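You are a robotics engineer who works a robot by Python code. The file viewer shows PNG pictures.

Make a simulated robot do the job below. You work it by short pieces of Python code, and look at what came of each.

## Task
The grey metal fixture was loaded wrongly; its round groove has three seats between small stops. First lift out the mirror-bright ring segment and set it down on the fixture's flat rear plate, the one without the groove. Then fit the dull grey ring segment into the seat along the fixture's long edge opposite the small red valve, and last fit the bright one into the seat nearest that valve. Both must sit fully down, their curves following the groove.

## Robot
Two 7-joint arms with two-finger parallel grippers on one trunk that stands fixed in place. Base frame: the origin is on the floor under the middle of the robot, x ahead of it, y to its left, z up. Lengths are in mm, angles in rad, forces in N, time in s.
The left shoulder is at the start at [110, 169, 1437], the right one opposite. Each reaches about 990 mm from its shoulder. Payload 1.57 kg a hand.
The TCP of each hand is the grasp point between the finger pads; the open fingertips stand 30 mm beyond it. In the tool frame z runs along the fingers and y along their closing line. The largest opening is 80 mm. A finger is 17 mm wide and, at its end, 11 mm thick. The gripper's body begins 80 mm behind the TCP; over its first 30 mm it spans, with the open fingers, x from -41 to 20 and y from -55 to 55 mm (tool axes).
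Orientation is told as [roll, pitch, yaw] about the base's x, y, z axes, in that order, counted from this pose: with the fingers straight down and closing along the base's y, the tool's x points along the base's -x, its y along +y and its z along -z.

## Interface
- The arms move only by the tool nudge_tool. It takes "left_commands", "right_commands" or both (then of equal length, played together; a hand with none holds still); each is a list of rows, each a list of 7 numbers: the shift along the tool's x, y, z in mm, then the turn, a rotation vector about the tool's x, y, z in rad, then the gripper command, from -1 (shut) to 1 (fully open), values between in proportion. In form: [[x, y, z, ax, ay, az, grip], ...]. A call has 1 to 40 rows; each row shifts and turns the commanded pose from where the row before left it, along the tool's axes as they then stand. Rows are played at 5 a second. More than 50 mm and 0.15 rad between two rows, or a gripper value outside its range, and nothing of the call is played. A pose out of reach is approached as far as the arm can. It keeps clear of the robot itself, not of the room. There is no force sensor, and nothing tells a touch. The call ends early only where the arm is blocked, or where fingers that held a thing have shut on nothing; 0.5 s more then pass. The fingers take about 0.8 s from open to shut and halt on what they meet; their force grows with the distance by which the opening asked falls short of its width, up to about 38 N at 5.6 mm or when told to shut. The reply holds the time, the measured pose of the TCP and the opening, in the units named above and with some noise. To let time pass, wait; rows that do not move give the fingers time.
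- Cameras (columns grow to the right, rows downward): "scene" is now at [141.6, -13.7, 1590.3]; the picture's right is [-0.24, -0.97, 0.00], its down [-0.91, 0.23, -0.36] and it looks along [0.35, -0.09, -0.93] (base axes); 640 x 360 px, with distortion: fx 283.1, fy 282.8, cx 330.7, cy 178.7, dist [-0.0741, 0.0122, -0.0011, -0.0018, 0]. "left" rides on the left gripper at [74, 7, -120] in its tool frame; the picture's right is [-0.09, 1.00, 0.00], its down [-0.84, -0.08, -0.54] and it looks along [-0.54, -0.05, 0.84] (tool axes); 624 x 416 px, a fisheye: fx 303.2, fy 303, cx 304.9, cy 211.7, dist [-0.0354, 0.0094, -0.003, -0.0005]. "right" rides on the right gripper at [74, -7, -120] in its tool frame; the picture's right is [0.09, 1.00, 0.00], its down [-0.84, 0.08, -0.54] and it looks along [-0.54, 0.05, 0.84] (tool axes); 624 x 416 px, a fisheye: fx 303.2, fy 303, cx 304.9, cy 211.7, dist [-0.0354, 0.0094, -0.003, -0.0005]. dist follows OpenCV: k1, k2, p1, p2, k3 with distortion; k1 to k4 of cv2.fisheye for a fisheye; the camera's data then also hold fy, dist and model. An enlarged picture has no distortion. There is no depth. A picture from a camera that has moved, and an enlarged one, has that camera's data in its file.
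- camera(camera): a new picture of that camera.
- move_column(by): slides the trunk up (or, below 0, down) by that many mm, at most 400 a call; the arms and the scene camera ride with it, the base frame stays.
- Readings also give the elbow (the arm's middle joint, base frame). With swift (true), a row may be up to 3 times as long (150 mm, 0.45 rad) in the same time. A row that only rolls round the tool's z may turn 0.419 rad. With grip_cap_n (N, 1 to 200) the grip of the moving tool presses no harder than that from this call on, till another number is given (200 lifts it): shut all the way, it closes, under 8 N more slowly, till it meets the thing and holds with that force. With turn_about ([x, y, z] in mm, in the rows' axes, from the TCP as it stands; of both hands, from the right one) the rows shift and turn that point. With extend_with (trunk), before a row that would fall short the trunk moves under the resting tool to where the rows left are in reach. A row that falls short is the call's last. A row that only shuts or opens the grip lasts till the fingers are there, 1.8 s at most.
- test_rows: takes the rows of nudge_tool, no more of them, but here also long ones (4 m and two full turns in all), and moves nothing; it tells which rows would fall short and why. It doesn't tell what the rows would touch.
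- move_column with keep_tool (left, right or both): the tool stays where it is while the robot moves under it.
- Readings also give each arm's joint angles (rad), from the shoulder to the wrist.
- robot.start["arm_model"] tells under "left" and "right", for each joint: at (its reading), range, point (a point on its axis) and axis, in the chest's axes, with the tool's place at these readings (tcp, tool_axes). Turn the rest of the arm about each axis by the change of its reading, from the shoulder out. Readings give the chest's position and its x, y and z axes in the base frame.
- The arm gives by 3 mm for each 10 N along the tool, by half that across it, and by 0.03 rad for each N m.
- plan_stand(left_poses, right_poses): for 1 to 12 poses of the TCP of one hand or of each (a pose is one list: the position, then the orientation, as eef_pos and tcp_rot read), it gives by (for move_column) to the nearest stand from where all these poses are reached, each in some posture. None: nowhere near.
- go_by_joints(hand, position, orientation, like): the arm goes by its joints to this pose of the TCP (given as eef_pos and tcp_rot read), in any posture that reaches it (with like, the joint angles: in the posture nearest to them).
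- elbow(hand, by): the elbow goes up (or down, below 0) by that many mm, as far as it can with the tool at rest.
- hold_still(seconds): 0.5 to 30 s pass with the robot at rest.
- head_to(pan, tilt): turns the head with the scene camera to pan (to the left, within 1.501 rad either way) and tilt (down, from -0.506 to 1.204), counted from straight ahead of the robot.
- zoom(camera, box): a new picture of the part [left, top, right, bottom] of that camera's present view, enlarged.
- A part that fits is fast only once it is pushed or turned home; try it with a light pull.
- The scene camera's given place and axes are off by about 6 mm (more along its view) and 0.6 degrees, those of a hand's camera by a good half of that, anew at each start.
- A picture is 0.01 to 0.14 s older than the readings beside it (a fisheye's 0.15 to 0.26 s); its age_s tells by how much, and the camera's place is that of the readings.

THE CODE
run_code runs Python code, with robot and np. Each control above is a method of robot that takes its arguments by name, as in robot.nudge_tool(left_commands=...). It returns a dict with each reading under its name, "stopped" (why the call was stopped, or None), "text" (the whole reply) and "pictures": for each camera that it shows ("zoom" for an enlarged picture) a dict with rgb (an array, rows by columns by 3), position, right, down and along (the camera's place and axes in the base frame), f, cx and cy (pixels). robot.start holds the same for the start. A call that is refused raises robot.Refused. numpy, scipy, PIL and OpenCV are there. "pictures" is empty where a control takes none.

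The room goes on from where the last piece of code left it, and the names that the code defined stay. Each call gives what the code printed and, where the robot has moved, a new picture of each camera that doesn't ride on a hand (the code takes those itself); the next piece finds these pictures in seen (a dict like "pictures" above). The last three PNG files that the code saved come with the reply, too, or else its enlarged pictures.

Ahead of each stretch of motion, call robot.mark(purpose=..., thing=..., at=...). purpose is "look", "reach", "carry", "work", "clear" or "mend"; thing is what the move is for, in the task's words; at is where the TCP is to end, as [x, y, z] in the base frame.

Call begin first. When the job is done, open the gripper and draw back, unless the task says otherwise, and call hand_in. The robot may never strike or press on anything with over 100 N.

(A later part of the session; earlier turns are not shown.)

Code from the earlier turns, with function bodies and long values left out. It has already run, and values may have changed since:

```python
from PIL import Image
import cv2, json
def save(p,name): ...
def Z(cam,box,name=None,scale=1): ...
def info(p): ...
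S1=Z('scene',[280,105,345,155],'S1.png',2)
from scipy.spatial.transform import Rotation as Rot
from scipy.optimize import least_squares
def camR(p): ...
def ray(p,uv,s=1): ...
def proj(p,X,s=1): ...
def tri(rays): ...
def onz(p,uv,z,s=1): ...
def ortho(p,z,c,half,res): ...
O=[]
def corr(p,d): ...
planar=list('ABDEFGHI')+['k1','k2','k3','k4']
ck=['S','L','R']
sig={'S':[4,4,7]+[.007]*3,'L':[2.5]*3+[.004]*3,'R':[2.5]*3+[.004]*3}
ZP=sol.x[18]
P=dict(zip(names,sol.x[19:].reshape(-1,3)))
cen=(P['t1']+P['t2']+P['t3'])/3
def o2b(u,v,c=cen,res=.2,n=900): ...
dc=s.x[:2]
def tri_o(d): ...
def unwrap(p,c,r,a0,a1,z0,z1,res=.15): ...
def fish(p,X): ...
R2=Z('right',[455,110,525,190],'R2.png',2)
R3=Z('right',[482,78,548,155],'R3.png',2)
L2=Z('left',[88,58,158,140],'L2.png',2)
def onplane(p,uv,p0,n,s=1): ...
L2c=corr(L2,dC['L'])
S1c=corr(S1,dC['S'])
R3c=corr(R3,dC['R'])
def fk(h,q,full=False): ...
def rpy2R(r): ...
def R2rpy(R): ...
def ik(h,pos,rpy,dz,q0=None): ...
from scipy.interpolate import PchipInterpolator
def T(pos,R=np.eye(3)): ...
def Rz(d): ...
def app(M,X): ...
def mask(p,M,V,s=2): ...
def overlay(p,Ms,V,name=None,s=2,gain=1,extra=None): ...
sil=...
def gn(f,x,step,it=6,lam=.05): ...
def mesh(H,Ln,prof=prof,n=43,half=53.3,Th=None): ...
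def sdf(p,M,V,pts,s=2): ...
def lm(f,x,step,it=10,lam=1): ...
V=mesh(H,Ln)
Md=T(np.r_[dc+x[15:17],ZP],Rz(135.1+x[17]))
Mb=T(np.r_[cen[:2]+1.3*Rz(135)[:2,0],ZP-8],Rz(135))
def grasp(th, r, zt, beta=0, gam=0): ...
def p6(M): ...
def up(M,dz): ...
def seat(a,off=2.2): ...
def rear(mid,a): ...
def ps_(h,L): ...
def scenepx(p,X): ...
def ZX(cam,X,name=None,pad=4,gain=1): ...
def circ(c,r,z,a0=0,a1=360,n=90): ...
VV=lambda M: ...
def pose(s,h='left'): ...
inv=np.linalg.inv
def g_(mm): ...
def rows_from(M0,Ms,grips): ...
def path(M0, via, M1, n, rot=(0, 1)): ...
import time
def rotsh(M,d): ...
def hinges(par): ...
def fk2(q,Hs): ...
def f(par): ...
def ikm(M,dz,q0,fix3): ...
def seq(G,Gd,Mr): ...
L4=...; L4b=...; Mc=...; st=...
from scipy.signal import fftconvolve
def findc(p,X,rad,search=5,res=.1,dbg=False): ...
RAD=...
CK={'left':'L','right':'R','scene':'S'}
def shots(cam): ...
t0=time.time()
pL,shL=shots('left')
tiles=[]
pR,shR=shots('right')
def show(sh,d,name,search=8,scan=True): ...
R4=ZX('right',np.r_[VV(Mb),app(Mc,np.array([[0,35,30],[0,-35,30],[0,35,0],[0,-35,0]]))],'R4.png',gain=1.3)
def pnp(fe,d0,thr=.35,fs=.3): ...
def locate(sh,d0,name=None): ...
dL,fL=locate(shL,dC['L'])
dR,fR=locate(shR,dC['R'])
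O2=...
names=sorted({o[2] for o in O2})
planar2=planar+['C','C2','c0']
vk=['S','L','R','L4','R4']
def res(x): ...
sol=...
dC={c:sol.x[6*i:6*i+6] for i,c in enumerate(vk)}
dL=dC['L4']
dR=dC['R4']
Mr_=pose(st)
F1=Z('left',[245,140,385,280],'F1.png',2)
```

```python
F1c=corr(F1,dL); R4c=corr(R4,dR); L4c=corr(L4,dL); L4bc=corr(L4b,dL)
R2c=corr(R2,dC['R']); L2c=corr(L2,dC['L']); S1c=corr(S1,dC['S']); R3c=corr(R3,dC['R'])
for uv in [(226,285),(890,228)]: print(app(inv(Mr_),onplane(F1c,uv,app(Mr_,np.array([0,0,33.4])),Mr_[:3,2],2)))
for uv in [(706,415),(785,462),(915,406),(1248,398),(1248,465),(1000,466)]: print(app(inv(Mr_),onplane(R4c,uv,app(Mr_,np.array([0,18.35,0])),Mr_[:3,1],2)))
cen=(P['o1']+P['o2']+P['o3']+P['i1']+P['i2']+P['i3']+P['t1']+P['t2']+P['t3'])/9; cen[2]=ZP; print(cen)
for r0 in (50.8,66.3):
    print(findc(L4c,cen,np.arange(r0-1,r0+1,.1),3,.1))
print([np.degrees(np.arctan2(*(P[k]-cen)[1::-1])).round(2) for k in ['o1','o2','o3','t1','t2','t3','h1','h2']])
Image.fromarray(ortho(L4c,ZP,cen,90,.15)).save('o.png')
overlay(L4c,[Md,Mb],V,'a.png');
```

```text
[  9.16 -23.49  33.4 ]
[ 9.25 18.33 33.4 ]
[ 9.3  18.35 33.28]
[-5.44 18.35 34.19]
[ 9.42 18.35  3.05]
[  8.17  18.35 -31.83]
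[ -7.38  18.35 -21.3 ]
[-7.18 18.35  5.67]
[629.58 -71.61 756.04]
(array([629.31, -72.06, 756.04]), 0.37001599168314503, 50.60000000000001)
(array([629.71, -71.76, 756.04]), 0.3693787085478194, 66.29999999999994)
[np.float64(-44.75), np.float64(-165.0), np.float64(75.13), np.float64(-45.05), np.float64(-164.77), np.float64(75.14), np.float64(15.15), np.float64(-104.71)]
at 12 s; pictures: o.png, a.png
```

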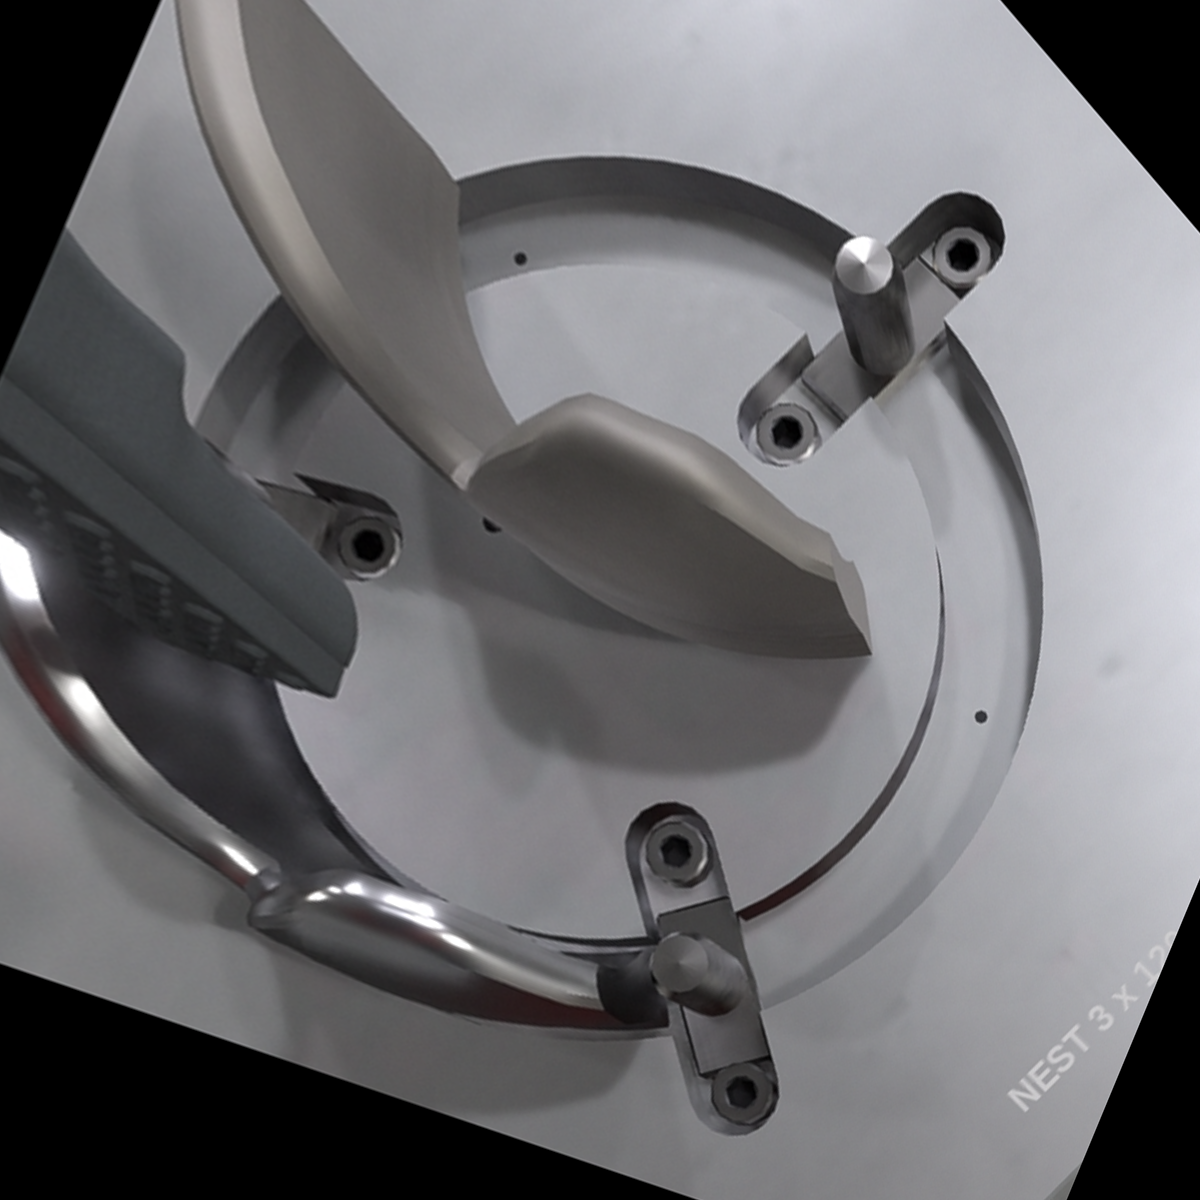

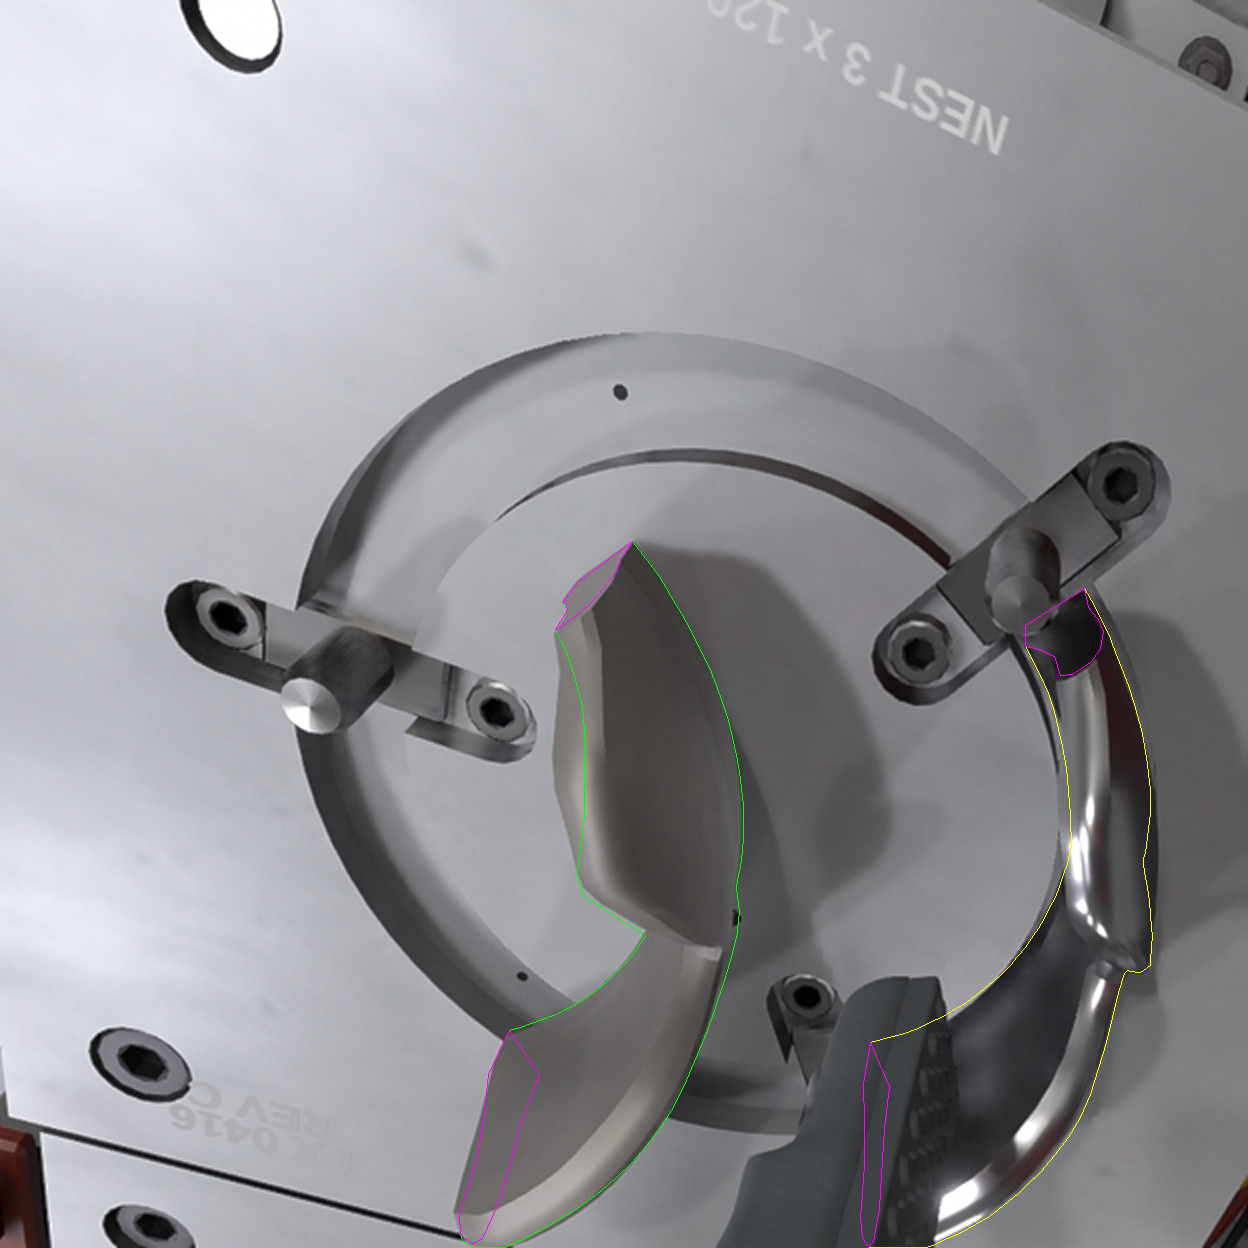

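```python
def camT(p): return T(p['position'],camR(p))
Mt=Mr_@T([1.3,-2.6,3.4]); C2T=inv(camT(L4c))@Mt
L5=ZX('left',VV(Md),'L5.png',pad=1); L5c=corr(L5,dL)
L6=ZX('left',app(Mb,V[21:].reshape(-1,3)),'L6.png',pad=3,gain=1.3); L6c=corr(L6,dL)
R5=ZX('right',app(Md,V[18:].reshape(-1,3)),'R5.png',pad=1,gain=1.5); R5c=corr(R5,dR)
```

```text
at 12 s; pictures: L5.png, L6.png, R5.png
```

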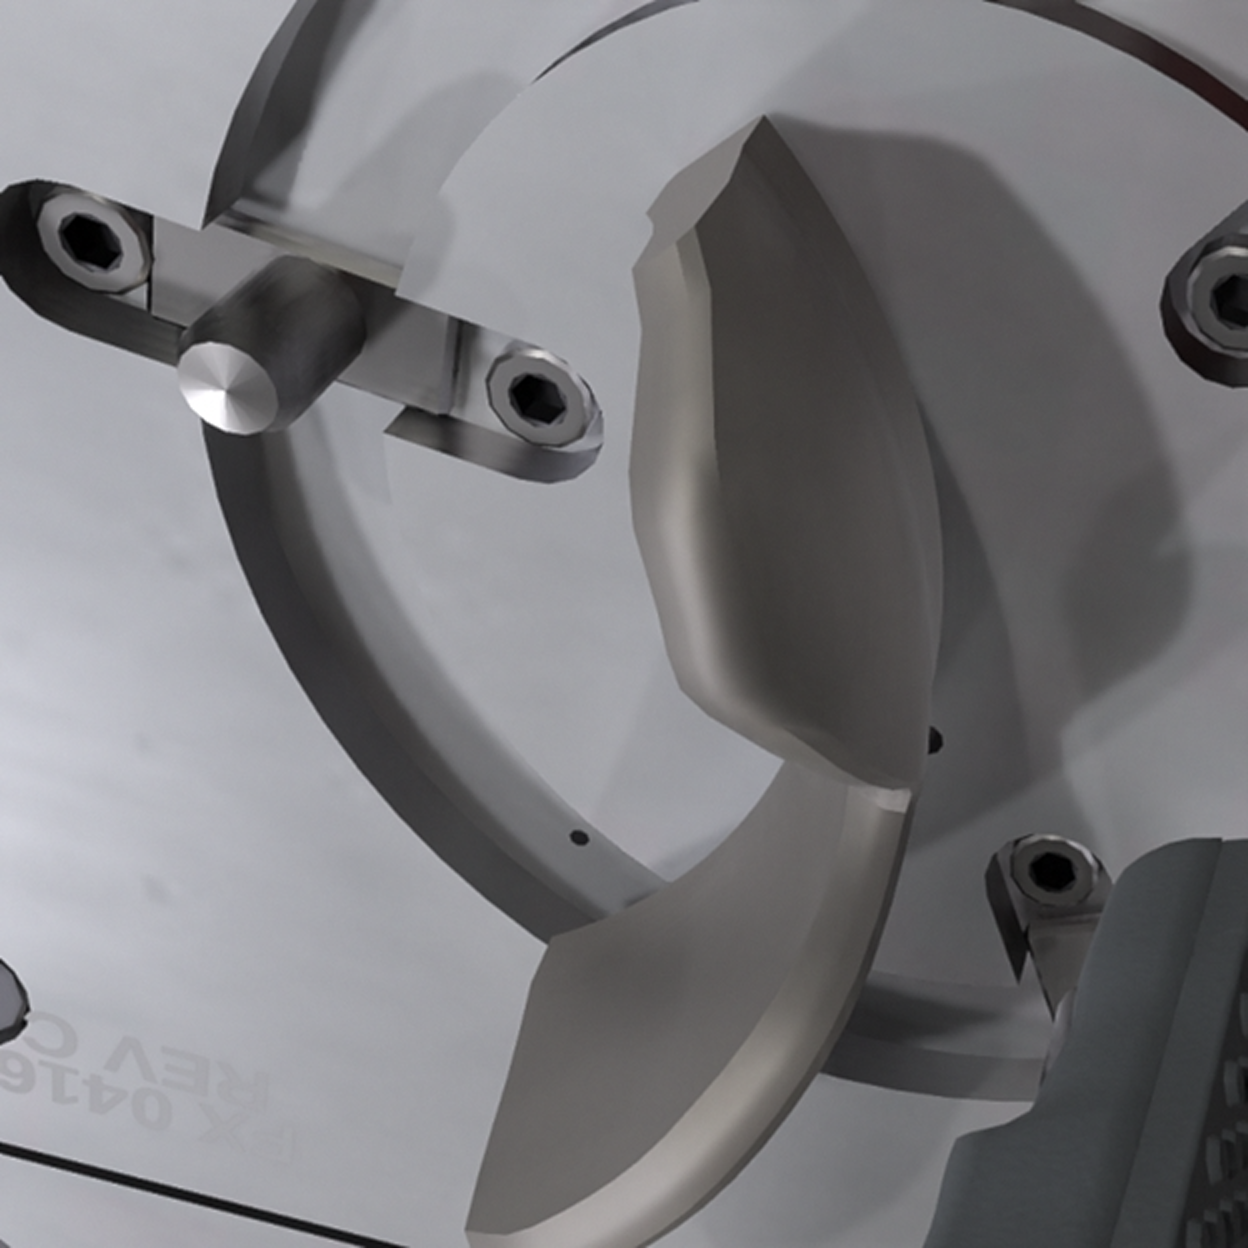

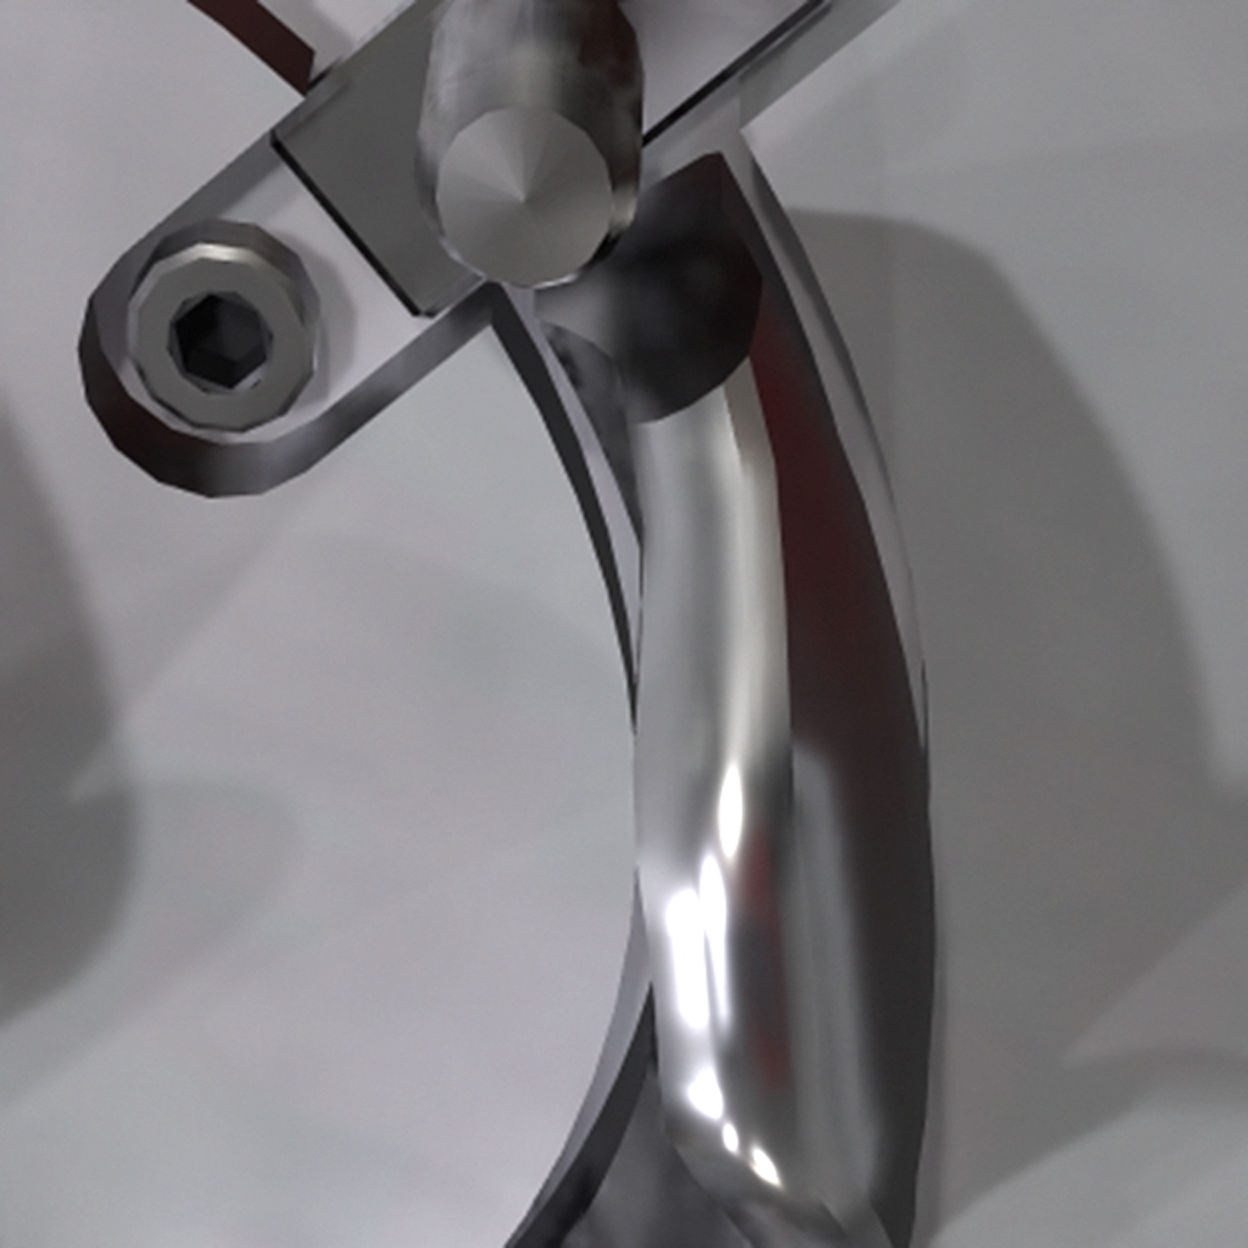

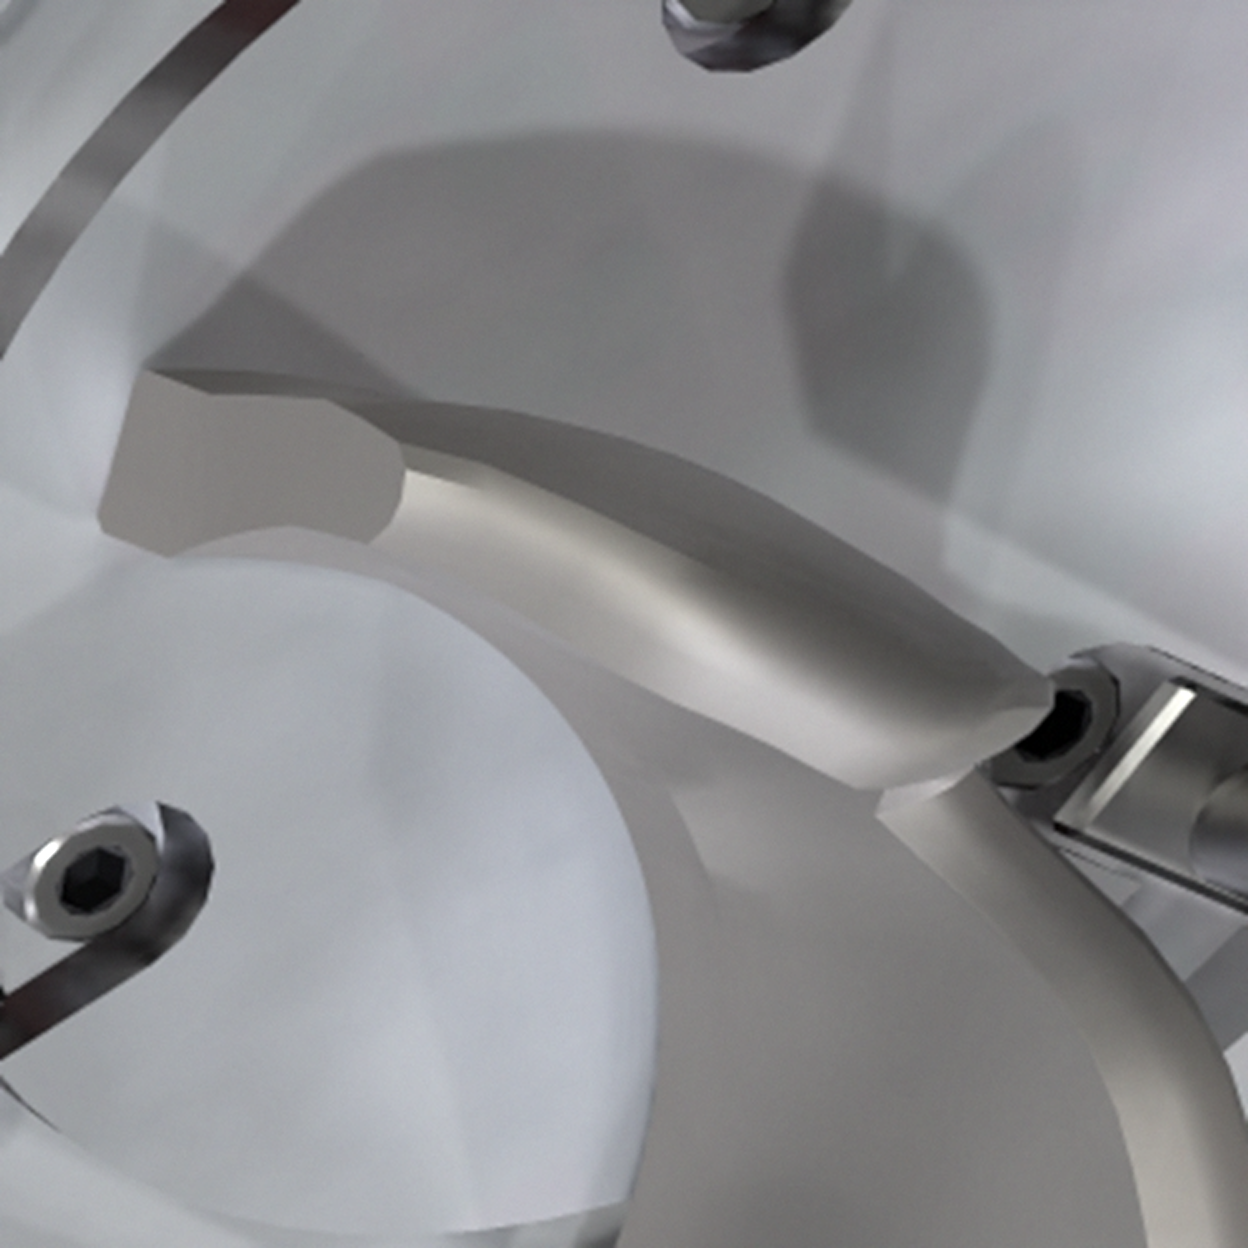

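```python
KPo=dict(Ati=[(R2c,(710,1118)),(L5c,(466,1231))],Abi=[(R2c,(436,962)),(L5c,(552,938))],Bbo=[(R5c,(143,368)),(L5c,(764,115)),(S1c,(830,390))],Bti=[(R5c,(370,545)),(L5c,(632,270))],Bfi=[(R5c,(168,557)),(L5c,(646,215))],Bto=[(R5c,(405,468)),(L5c,(677,240))],pk=[(R5c,(870,788)),(L5c,(681,688)),(L2c,(410,796)),(S1c,(703,264))])
for k,rs in KPo.items():
    X,e=tri([ray(p,uv,2) for p,uv in rs]); x=app(inv(Md),X); print(k,np.hypot(*x[:2]).round(2),np.degrees(np.arctan2(x[1],x[0])).round(2),x[2].round(2),np.array(e))
sil=[(R2c,sil[0][1]),(L2c,sil[1][1]),(S1c,sil[2][1]),
(L5c,[(764,115),(820,195),(870,285),(918,405),(938,500),(942,590),(932,700),(916,800),(885,915),(850,1015),(800,1100),(740,1170),(660,1235),(466,1231),(497,1110),(530,990),(552,938),(620,910),(690,868),(745,815),(783,763),(735,733),(681,688),(658,610),(635,530),(630,470),(640,330),(632,270),(646,215),(675,176)]),
(R5c,[(143,368),(250,372),(420,401),(530,415),(640,441),(740,483),(830,533),(920,590),(1000,645),(1053,688),(1035,727),(980,765),(1050,843),(1140,930),(1220,1050),(620,1245),(655,1050),(650,890),(605,770),(520,660),(420,593),(300,560),(168,557),(103,530)])]
zk=np.array([0,8.5,15,22,30,38,46,56.])
def mesh2(H,ro,ri,half=53.3,n=57):
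    th=np.linspace(-1,1,n); h=PchipInterpolator(np.linspace(-1,1,len(H)),H)(th); a=np.radians(th*half)
    fo=lambda z:np.interp(z,zk,ro); fi=lambda z:np.interp(z,zk,ri); t=np.linspace(0,1,6)
    zs=np.c_[np.zeros(n),8.5+np.outer(h-1.8-8.5,t)]
    r=np.c_[fo(zs),fo(h)-1.6,fi(h)+1.6,fi(zs)[:,::-1]]; z=np.c_[zs,h,h,zs[:,::-1]]
    return np.stack([np.cos(a)[:,None]*r,np.sin(a)[:,None]*r,z],-1)
H0=PchipInterpolator(np.linspace(-1,1,15),[42,48,49,48,45,38,27,19,29,41,47,48,45,37,31.5])(np.linspace(-1,1,21))
ro0=np.array([62.4,63,64.3,65.3,64.9,63.8,62,59.]); ri0=np.array([51.9,52.2,55.1,57.4,58.5,57.8,56,53.])
def unp(x): return H0+x[:21],ro0+x[21:29],ri0+x[29:37],53.3+x[40]
def f(x):
    V=mesh2(*unp(x),n=41); M=T(np.r_[dc+x[37:39],ZP],Rz(135.1+x[39]))
    return np.r_[np.concatenate([sdf(p,M,V,q)*np.dot(cen-p['position'],p['along'])/p['f']*5 for p,q in sil]),.2*np.diff(x[:21],2),.5*x[21:37],1*np.diff(x[21:29],2),1*np.diff(x[29:37],2)]
x,r=lm(f,np.zeros(41),np.r_[np.ones(21)*.5,np.ones(20)*.2],8); print(*unp(x),x[37:40],r.std(),sep='\n')
SH=unp(x); V=mesh2(*SH); Md=T(np.r_[dc+x[37:39],ZP],Rz(135.1+x[39]))
for p,nm in[(R2c,'a.png'),(L2c,'b.png'),(L5c,'c.png')]: overlay(p,[Md,Mb],V,nm)
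```

```text
Ati 58.79 -52.61 41.49 [0.1 0.1]
Abi 52.47 -53.63 1.51 [0.11 0.11]
Bbo 62.53 53.14 -0.05 [0.14 0.06 0.08]
Bti 58.36 52.84 29.34 [0.04 0.04]
Bfi 52.21 53.19 8.6 [0.02 0.02]
Bto 63.42 52.86 30.59 [0.06 0.06]
pk 52.42 25.96 46.41 [0.49 0.48 0.22 0.1 ]
[38.26 47.21 47.49 45.97 47.39 47.38 36.67 43.49 31.58 25.2  14.32 21.02 33.61 41.08 45.65 51.3  49.94 47.88 44.44 37.06 29.62]
[63.4  63.44 65.46 66.05 66.31 64.44 65.58 56.73]
[52.76 53.66 57.64 56.88 60.05 58.12 55.13 54.17]
52.779418494041465
[1.22 0.23 0.89]
4.479469945533349
at 12 s; pictures: a.png, b.png, c.png
```

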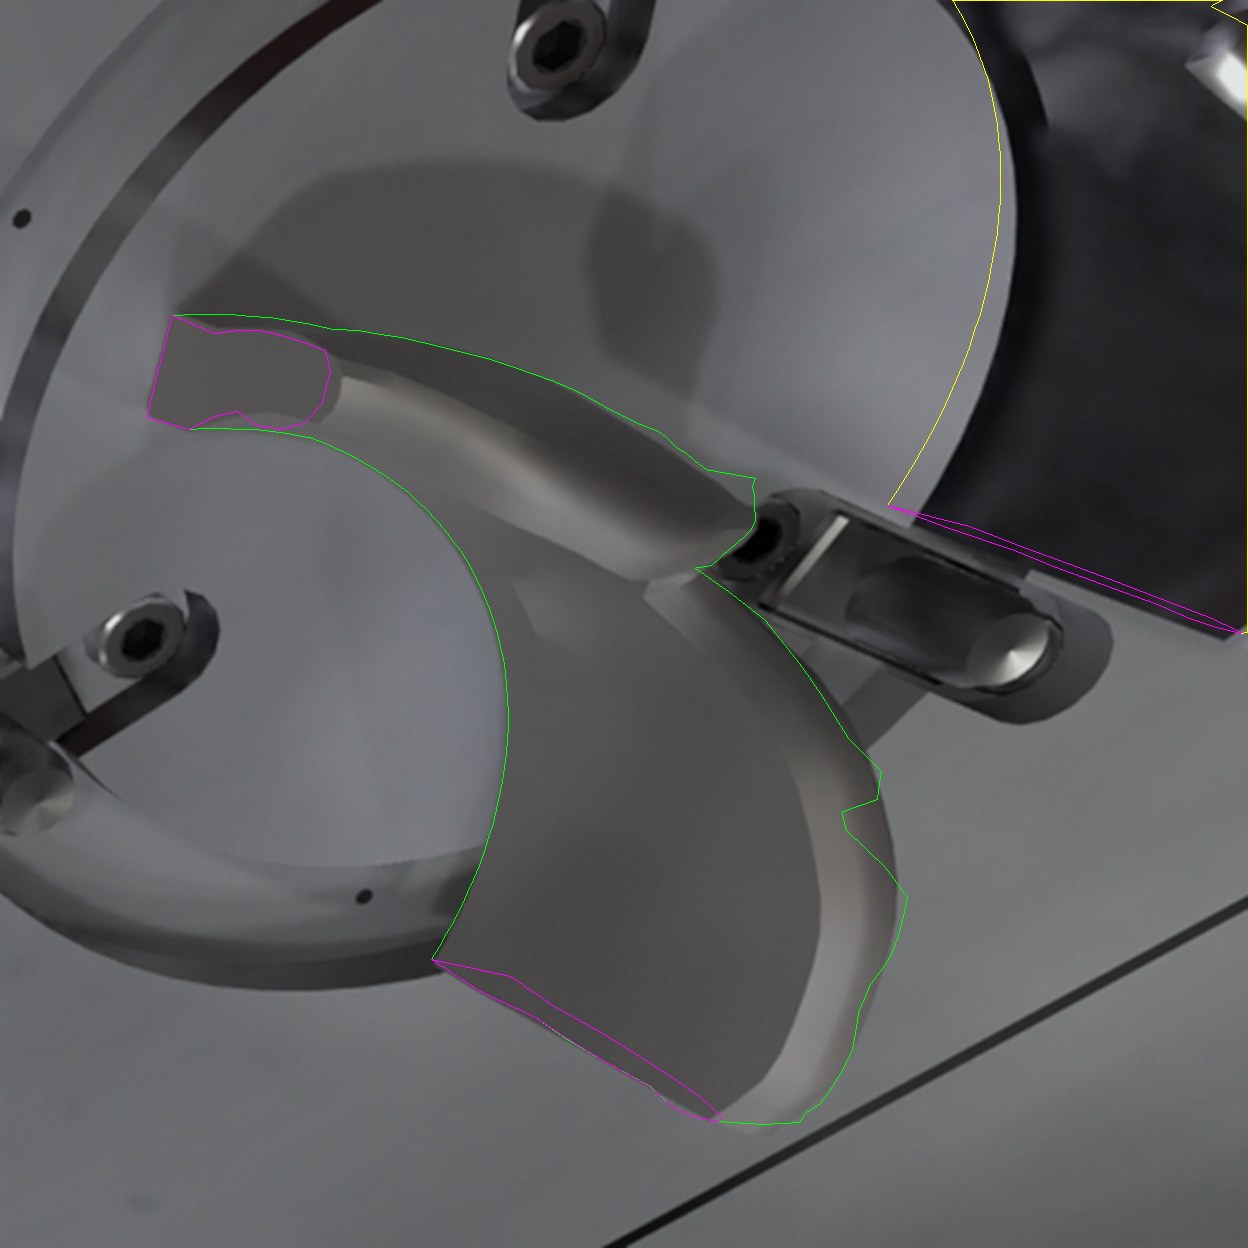

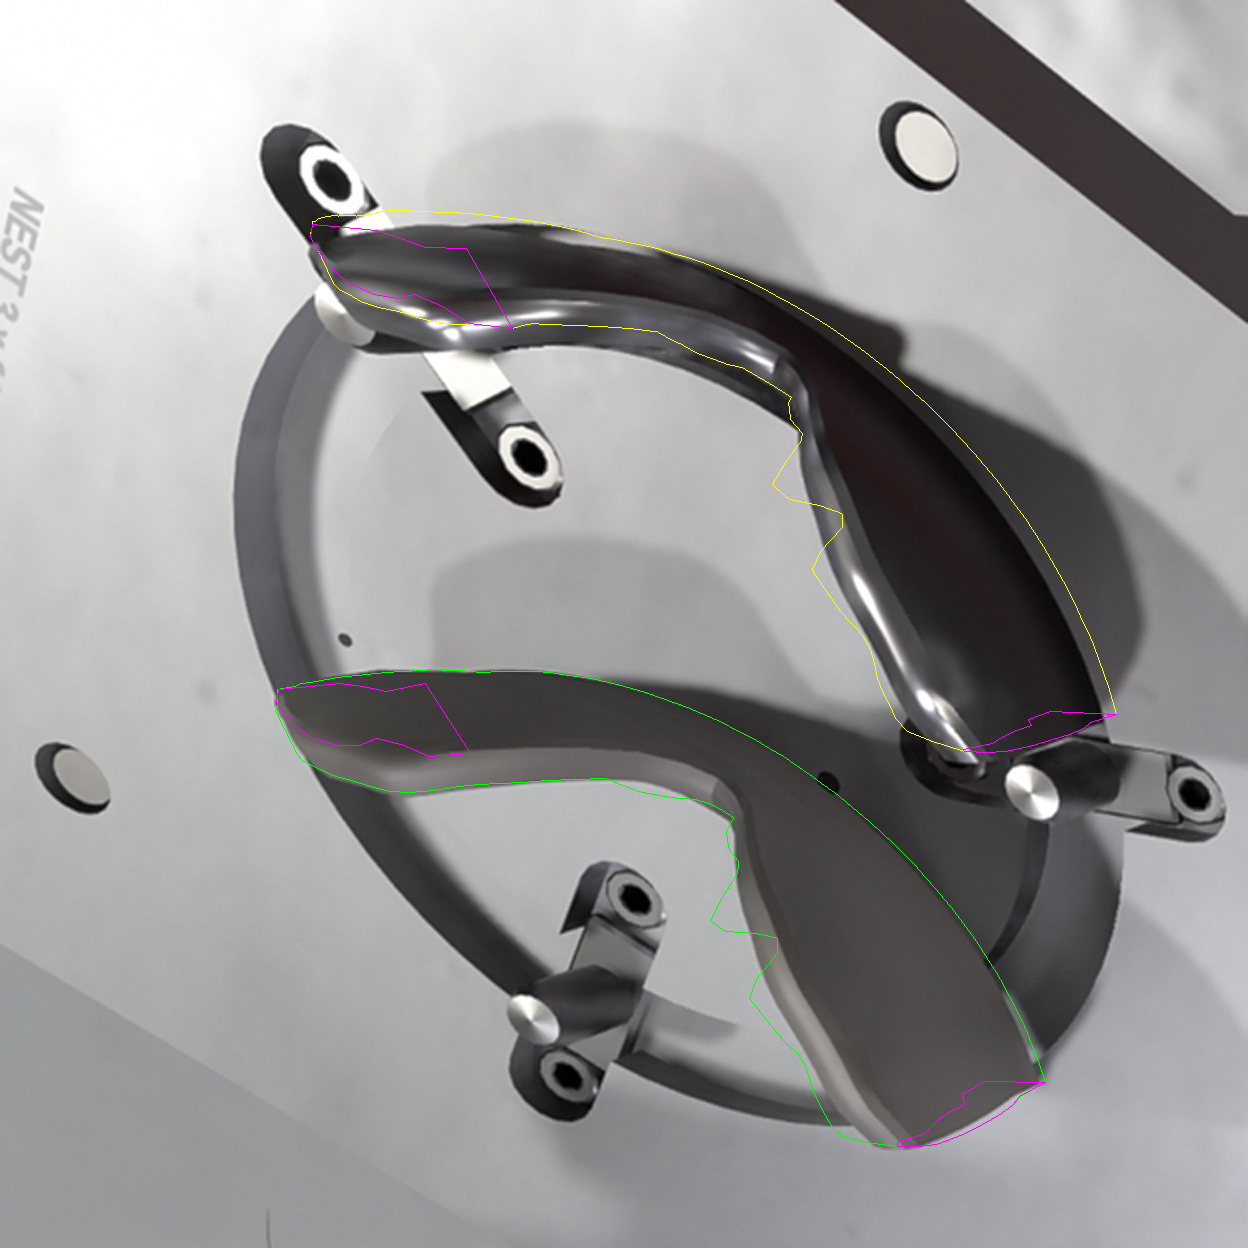

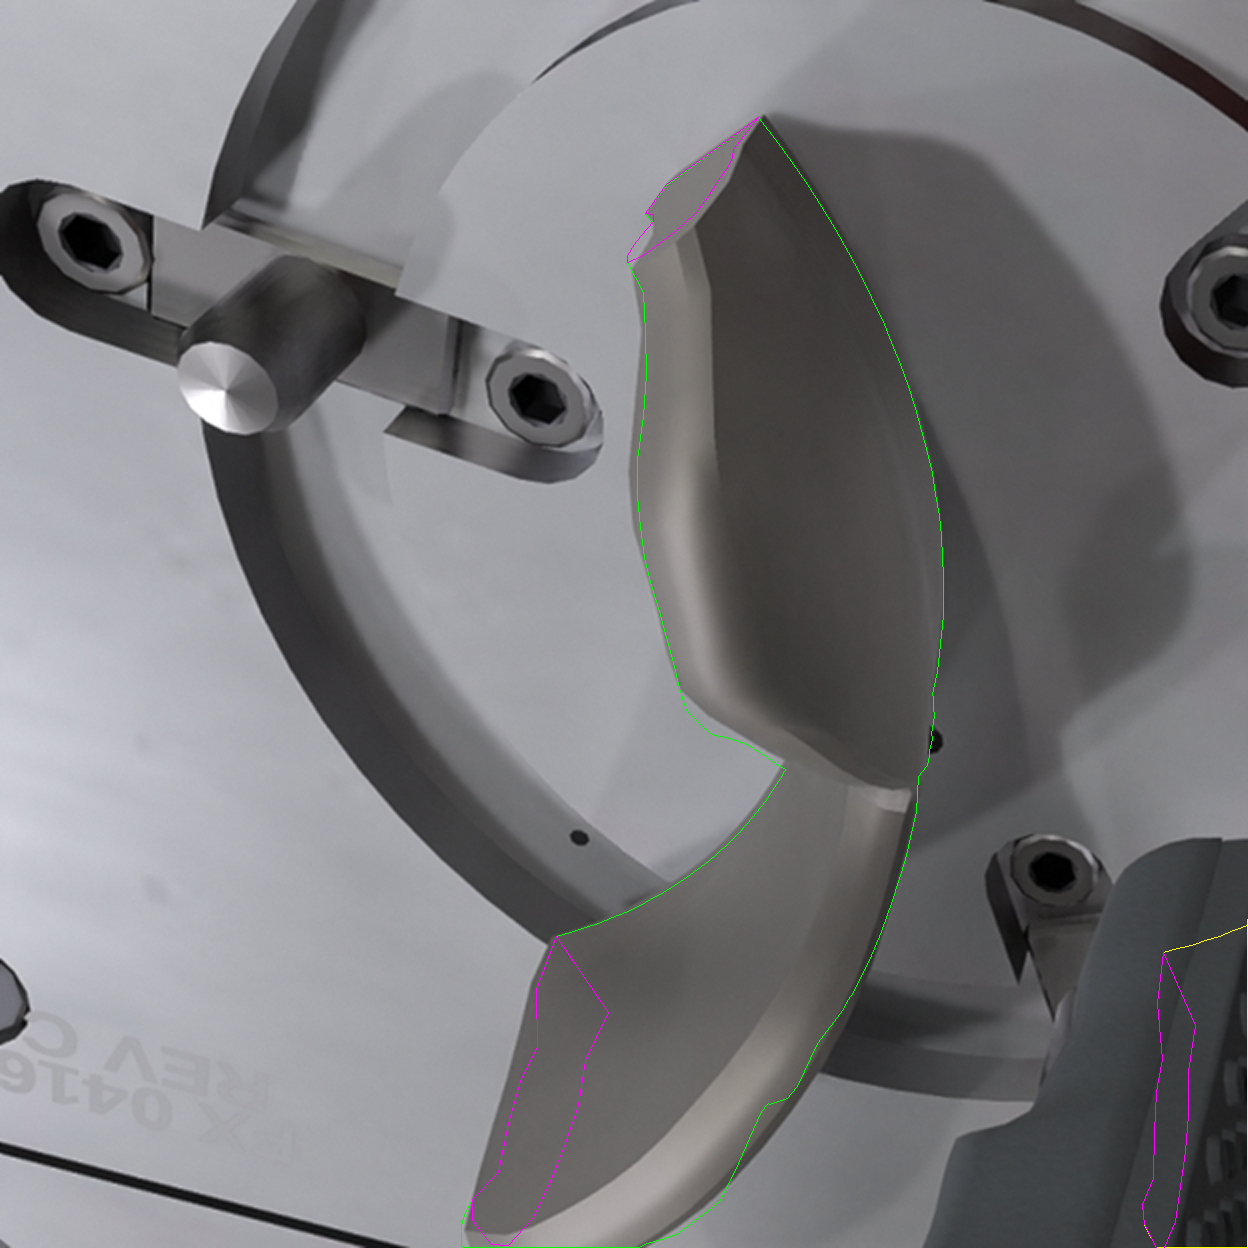

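```python
def mesh3(H,Ln,Lb,Th,half=53.3,n=57):
    th=np.linspace(-1,1,n); I=lambda y:PchipInterpolator(np.linspace(-1,1,len(y)),y)(th); h,l,b,w=I(H),I(Ln),I(Lb),I(Th); a=np.radians(th*half)
    t=np.linspace(0,1,7); zs=8.6+np.outer(h-1.8-8.6,t); add=np.outer(l,t**2.5)+np.outer(b,np.sin(np.pi*t))
    ro=np.interp(t,[0,.38,.67,1],[63,64.7,65.3,64.9])+add+np.outer(w,t)/2; ri=np.interp(t,[0,.26,.6,1],[52.2,54.8,57.4,58.4])+add-np.outer(w,t)/2
    o=np.ones(n); r=np.c_[62.5*o,ro,ro[:,-1]-1.6,ri[:,-1]+1.8,ri[:,::-1],52.1*o,52.8*o]; z=np.c_[0*o,zs,h,h,zs[:,::-1],1.2*o,0*o]
    return np.stack([np.cos(a)[:,None]*r,np.sin(a)[:,None]*r,z],-1)
H0=PchipInterpolator(np.linspace(-1,1,15),[43.3,48,49,48,45,38,27,19,29,41,47,48,45,37,31.2])(np.linspace(-1,1,17))
Ln0=np.array([.4,-.5,-1,-.5,0,0,0,-1,-4,-6,-4,-2,0])
def unp(x): return H0+x[:17],Ln0+x[17:30],x[30:35],x[35:40]
def f(x):
    V=mesh3(*unp(x),n=41); M=T(np.r_[dc+[-.23,.16]+x[40:42],ZP],Rz(135.45+x[42]))
    return np.r_[np.concatenate([sdf(p,M,V,q)*np.dot(cen-p['position'],p['along'])/p['f']*5 for p,q in sil]),.8*np.diff(x[:17],2),1.5*np.diff(x[17:30],2),2*x[30:40],x[40:43]*6,x[[0,16,17,29]]*10]
x,r=lm(f,np.zeros(43),np.r_[np.ones(17)*.5,np.ones(26)*.2],8); print(*unp(x),x[40:],r.std(),sep='\n')
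SH=unp(x); V=mesh3(*SH); Md=T(np.r_[dc+[-.23,.16]+x[40:42],ZP],Rz(135.45+x[42]))
KP={k:app(inv(Md),tri([ray(p,uv,2) for p,uv in rs])[0]) for k,rs in KPo.items()}
def dT(x,c=(50,0,15)): return T(c)@T(x[:3],Rot.from_rotvec(np.array(x[3:])/50).as_matrix())@T(-np.array(c))
def fitpose(M0,sils,kps,flat=False):
    def mk(x): return M0@dT([x[0],x[1],0,0,0,x[2]] if flat else x)
    def f(x):
        M=mk(x); c=app(M,np.array([50,0,15.])); mm=lambda p:np.dot(c-p['position'],p['along'])/p['f']/2
        return np.concatenate([sdf(p,M,V,q)*mm(p) for p,q in sils]+[(proj(p,app(M,KP[k]),2)[0]-uv)*mm(p)*2 for p,k,uv in kps]+[x*.01])*10
    n=3 if flat else 6; x,r=lm(f,np.zeros(n),np.ones(n)*.25,12); print('res mm',r[:-n]/10); return mk(x)
def desc(M,ref):
    D=inv(ref)@M; c=np.array([50,0,0.]); print('shift',app(D,c)-c,'rot deg',Rot.from_matrix(D[:3,:3]).as_rotvec(degrees=True))
seat=lambda a,off=2.0: T(np.r_[cen[:2]+off*Rz(a)[:2,0],748.1],Rz(a+.15))
Mb=fitpose(Mb,[(L6c,[(640,600),(636,800),(665,1120),(925,750),(937,930),(920,1180)]),(F1c,[(545,360),(500,495),(430,605),(330,705)]),(R3c,[(520,357),(650,412),(770,485),(810,680),(860,830),(820,975)])],[(L6c,'Bbo',(721,151)),(L6c,'Bti',(638,422)),(R3c,'Ati',(665,1061)),(R3c,'Bti',(388,412))])
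desc(Mb,seat(135))
for p,nm in[(R3c,'a.png'),(L2c,'b.png'),(L4c,'c.png')]: overlay(p,[Md,Mb],V,nm)
Vd=mesh3(*SH,n=301); Vd=np.concatenate([Vd+(np.roll(Vd,-1,1)-Vd)*s for s in np.linspace(0,1,12,endpoint=False)],1).reshape(-1,3)
def width(Gx):
    x=app(inv(Gx),Vd); x=x[(abs(x[:,0])<8.3)&(x[:,2]<30)]; return x[:,1].max()-x[:,1].min(),(x[:,1].max()+x[:,1].min())/2
for th in [-35,0,12,16,20,24,28,32]:
    for zt in [12,20,28]:
        if th==0 and zt>12: continue
        b=min((width(grasp(th,59,zt,8,ga)@T([0,0,0],Rz(yw)))[0],ga,yw) for ga in range(-20,21,1) for yw in range(-8,9,2)); print(th,zt,np.array(b),np.array(width(grasp(th,59,zt,8))))
```

```text
[43.16 48.12 48.52 49.14 46.61 41.83 35.58 26.16 18.78 27.29 38.99 44.87 46.83 46.43 45.58 37.06 31.08]
[ 0.57  0.3  -1.25 -0.36  0.99  1.23  0.11  0.11 -2.76 -6.17 -5.12 -3.33  0.01]
[ 0.44  2.03 -1.53  0.54  0.69]
[-0.41  0.67 -0.91  1.06 -2.06]
[ 0.19 -0.26  0.24]
2.977162083277117
res mm [-0.12  0.01 -2.39  0.32  0.48  0.71 -0.11 -0.23 -0.79 -0.57 -0.51 -0.7   0.09 -0.35 -0.27  0.6   0.82  0.46 -0.98  0.83 -0.04 -0.25 -0.64 -0.96]
shift [-0.05  0.3   0.41] rot deg [ 0.67 -2.15  0.13]
-35 12 [12.2  6.   0. ] [14.16  0.76]
-35 20 [10.69  2.    0.  ] [11.    2.34]
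-35 28 [ 9.25 -3.    0.  ] [9.98 2.85]
0 12 [10.11 12.   -2.  ] [12.75 -0.27]
12 12 [12.55 -3.   -6.  ] [14.65 -1.57]
12 20 [11.05 -7.   -8.  ] [14.26 -1.37]
12 28 [  9.5 -12.   -8. ] [13.53 -1.01]
16 12 [12.68 -3.   -4.  ] [14.15 -1.54]
16 20 [11.1 -8.  -6. ] [14.05 -1.49]
16 28 [  9.53 -14.    -8.  ] [13.83 -1.44]
20 12 [12.67 -2.   -2.  ] [13.58 -1.13]
20 20 [11. -7. -4.] [13.55 -1.12]
20 28 [  9.37 -13.    -6.  ] [13.4  -1.17]
24 12 [12.52 -2.   -2.  ] [13.09 -0.84]
24 20 [10.96 -7.   -2.  ] [13.09 -0.84]
24 28 [  9.47 -12.    -2.  ] [12.88 -0.94]
28 12 [12.57 -2.   -2.  ] [13.07 -0.78]
28 20 [10.98 -7.   -2.  ] [13.07 -0.78]
28 28 [  9.43 -12.     0.  ] [12.87 -0.88]
32 12 [12.83 -1.    0.  ] [13.17 -0.79]
32 20 [11.2 -6.   2. ] [13.32 -0.87]
32 28 [  9.57 -12.     2.  ] [13.16 -0.96]
at 12 s; pictures: a.png, b.png, c.png
```

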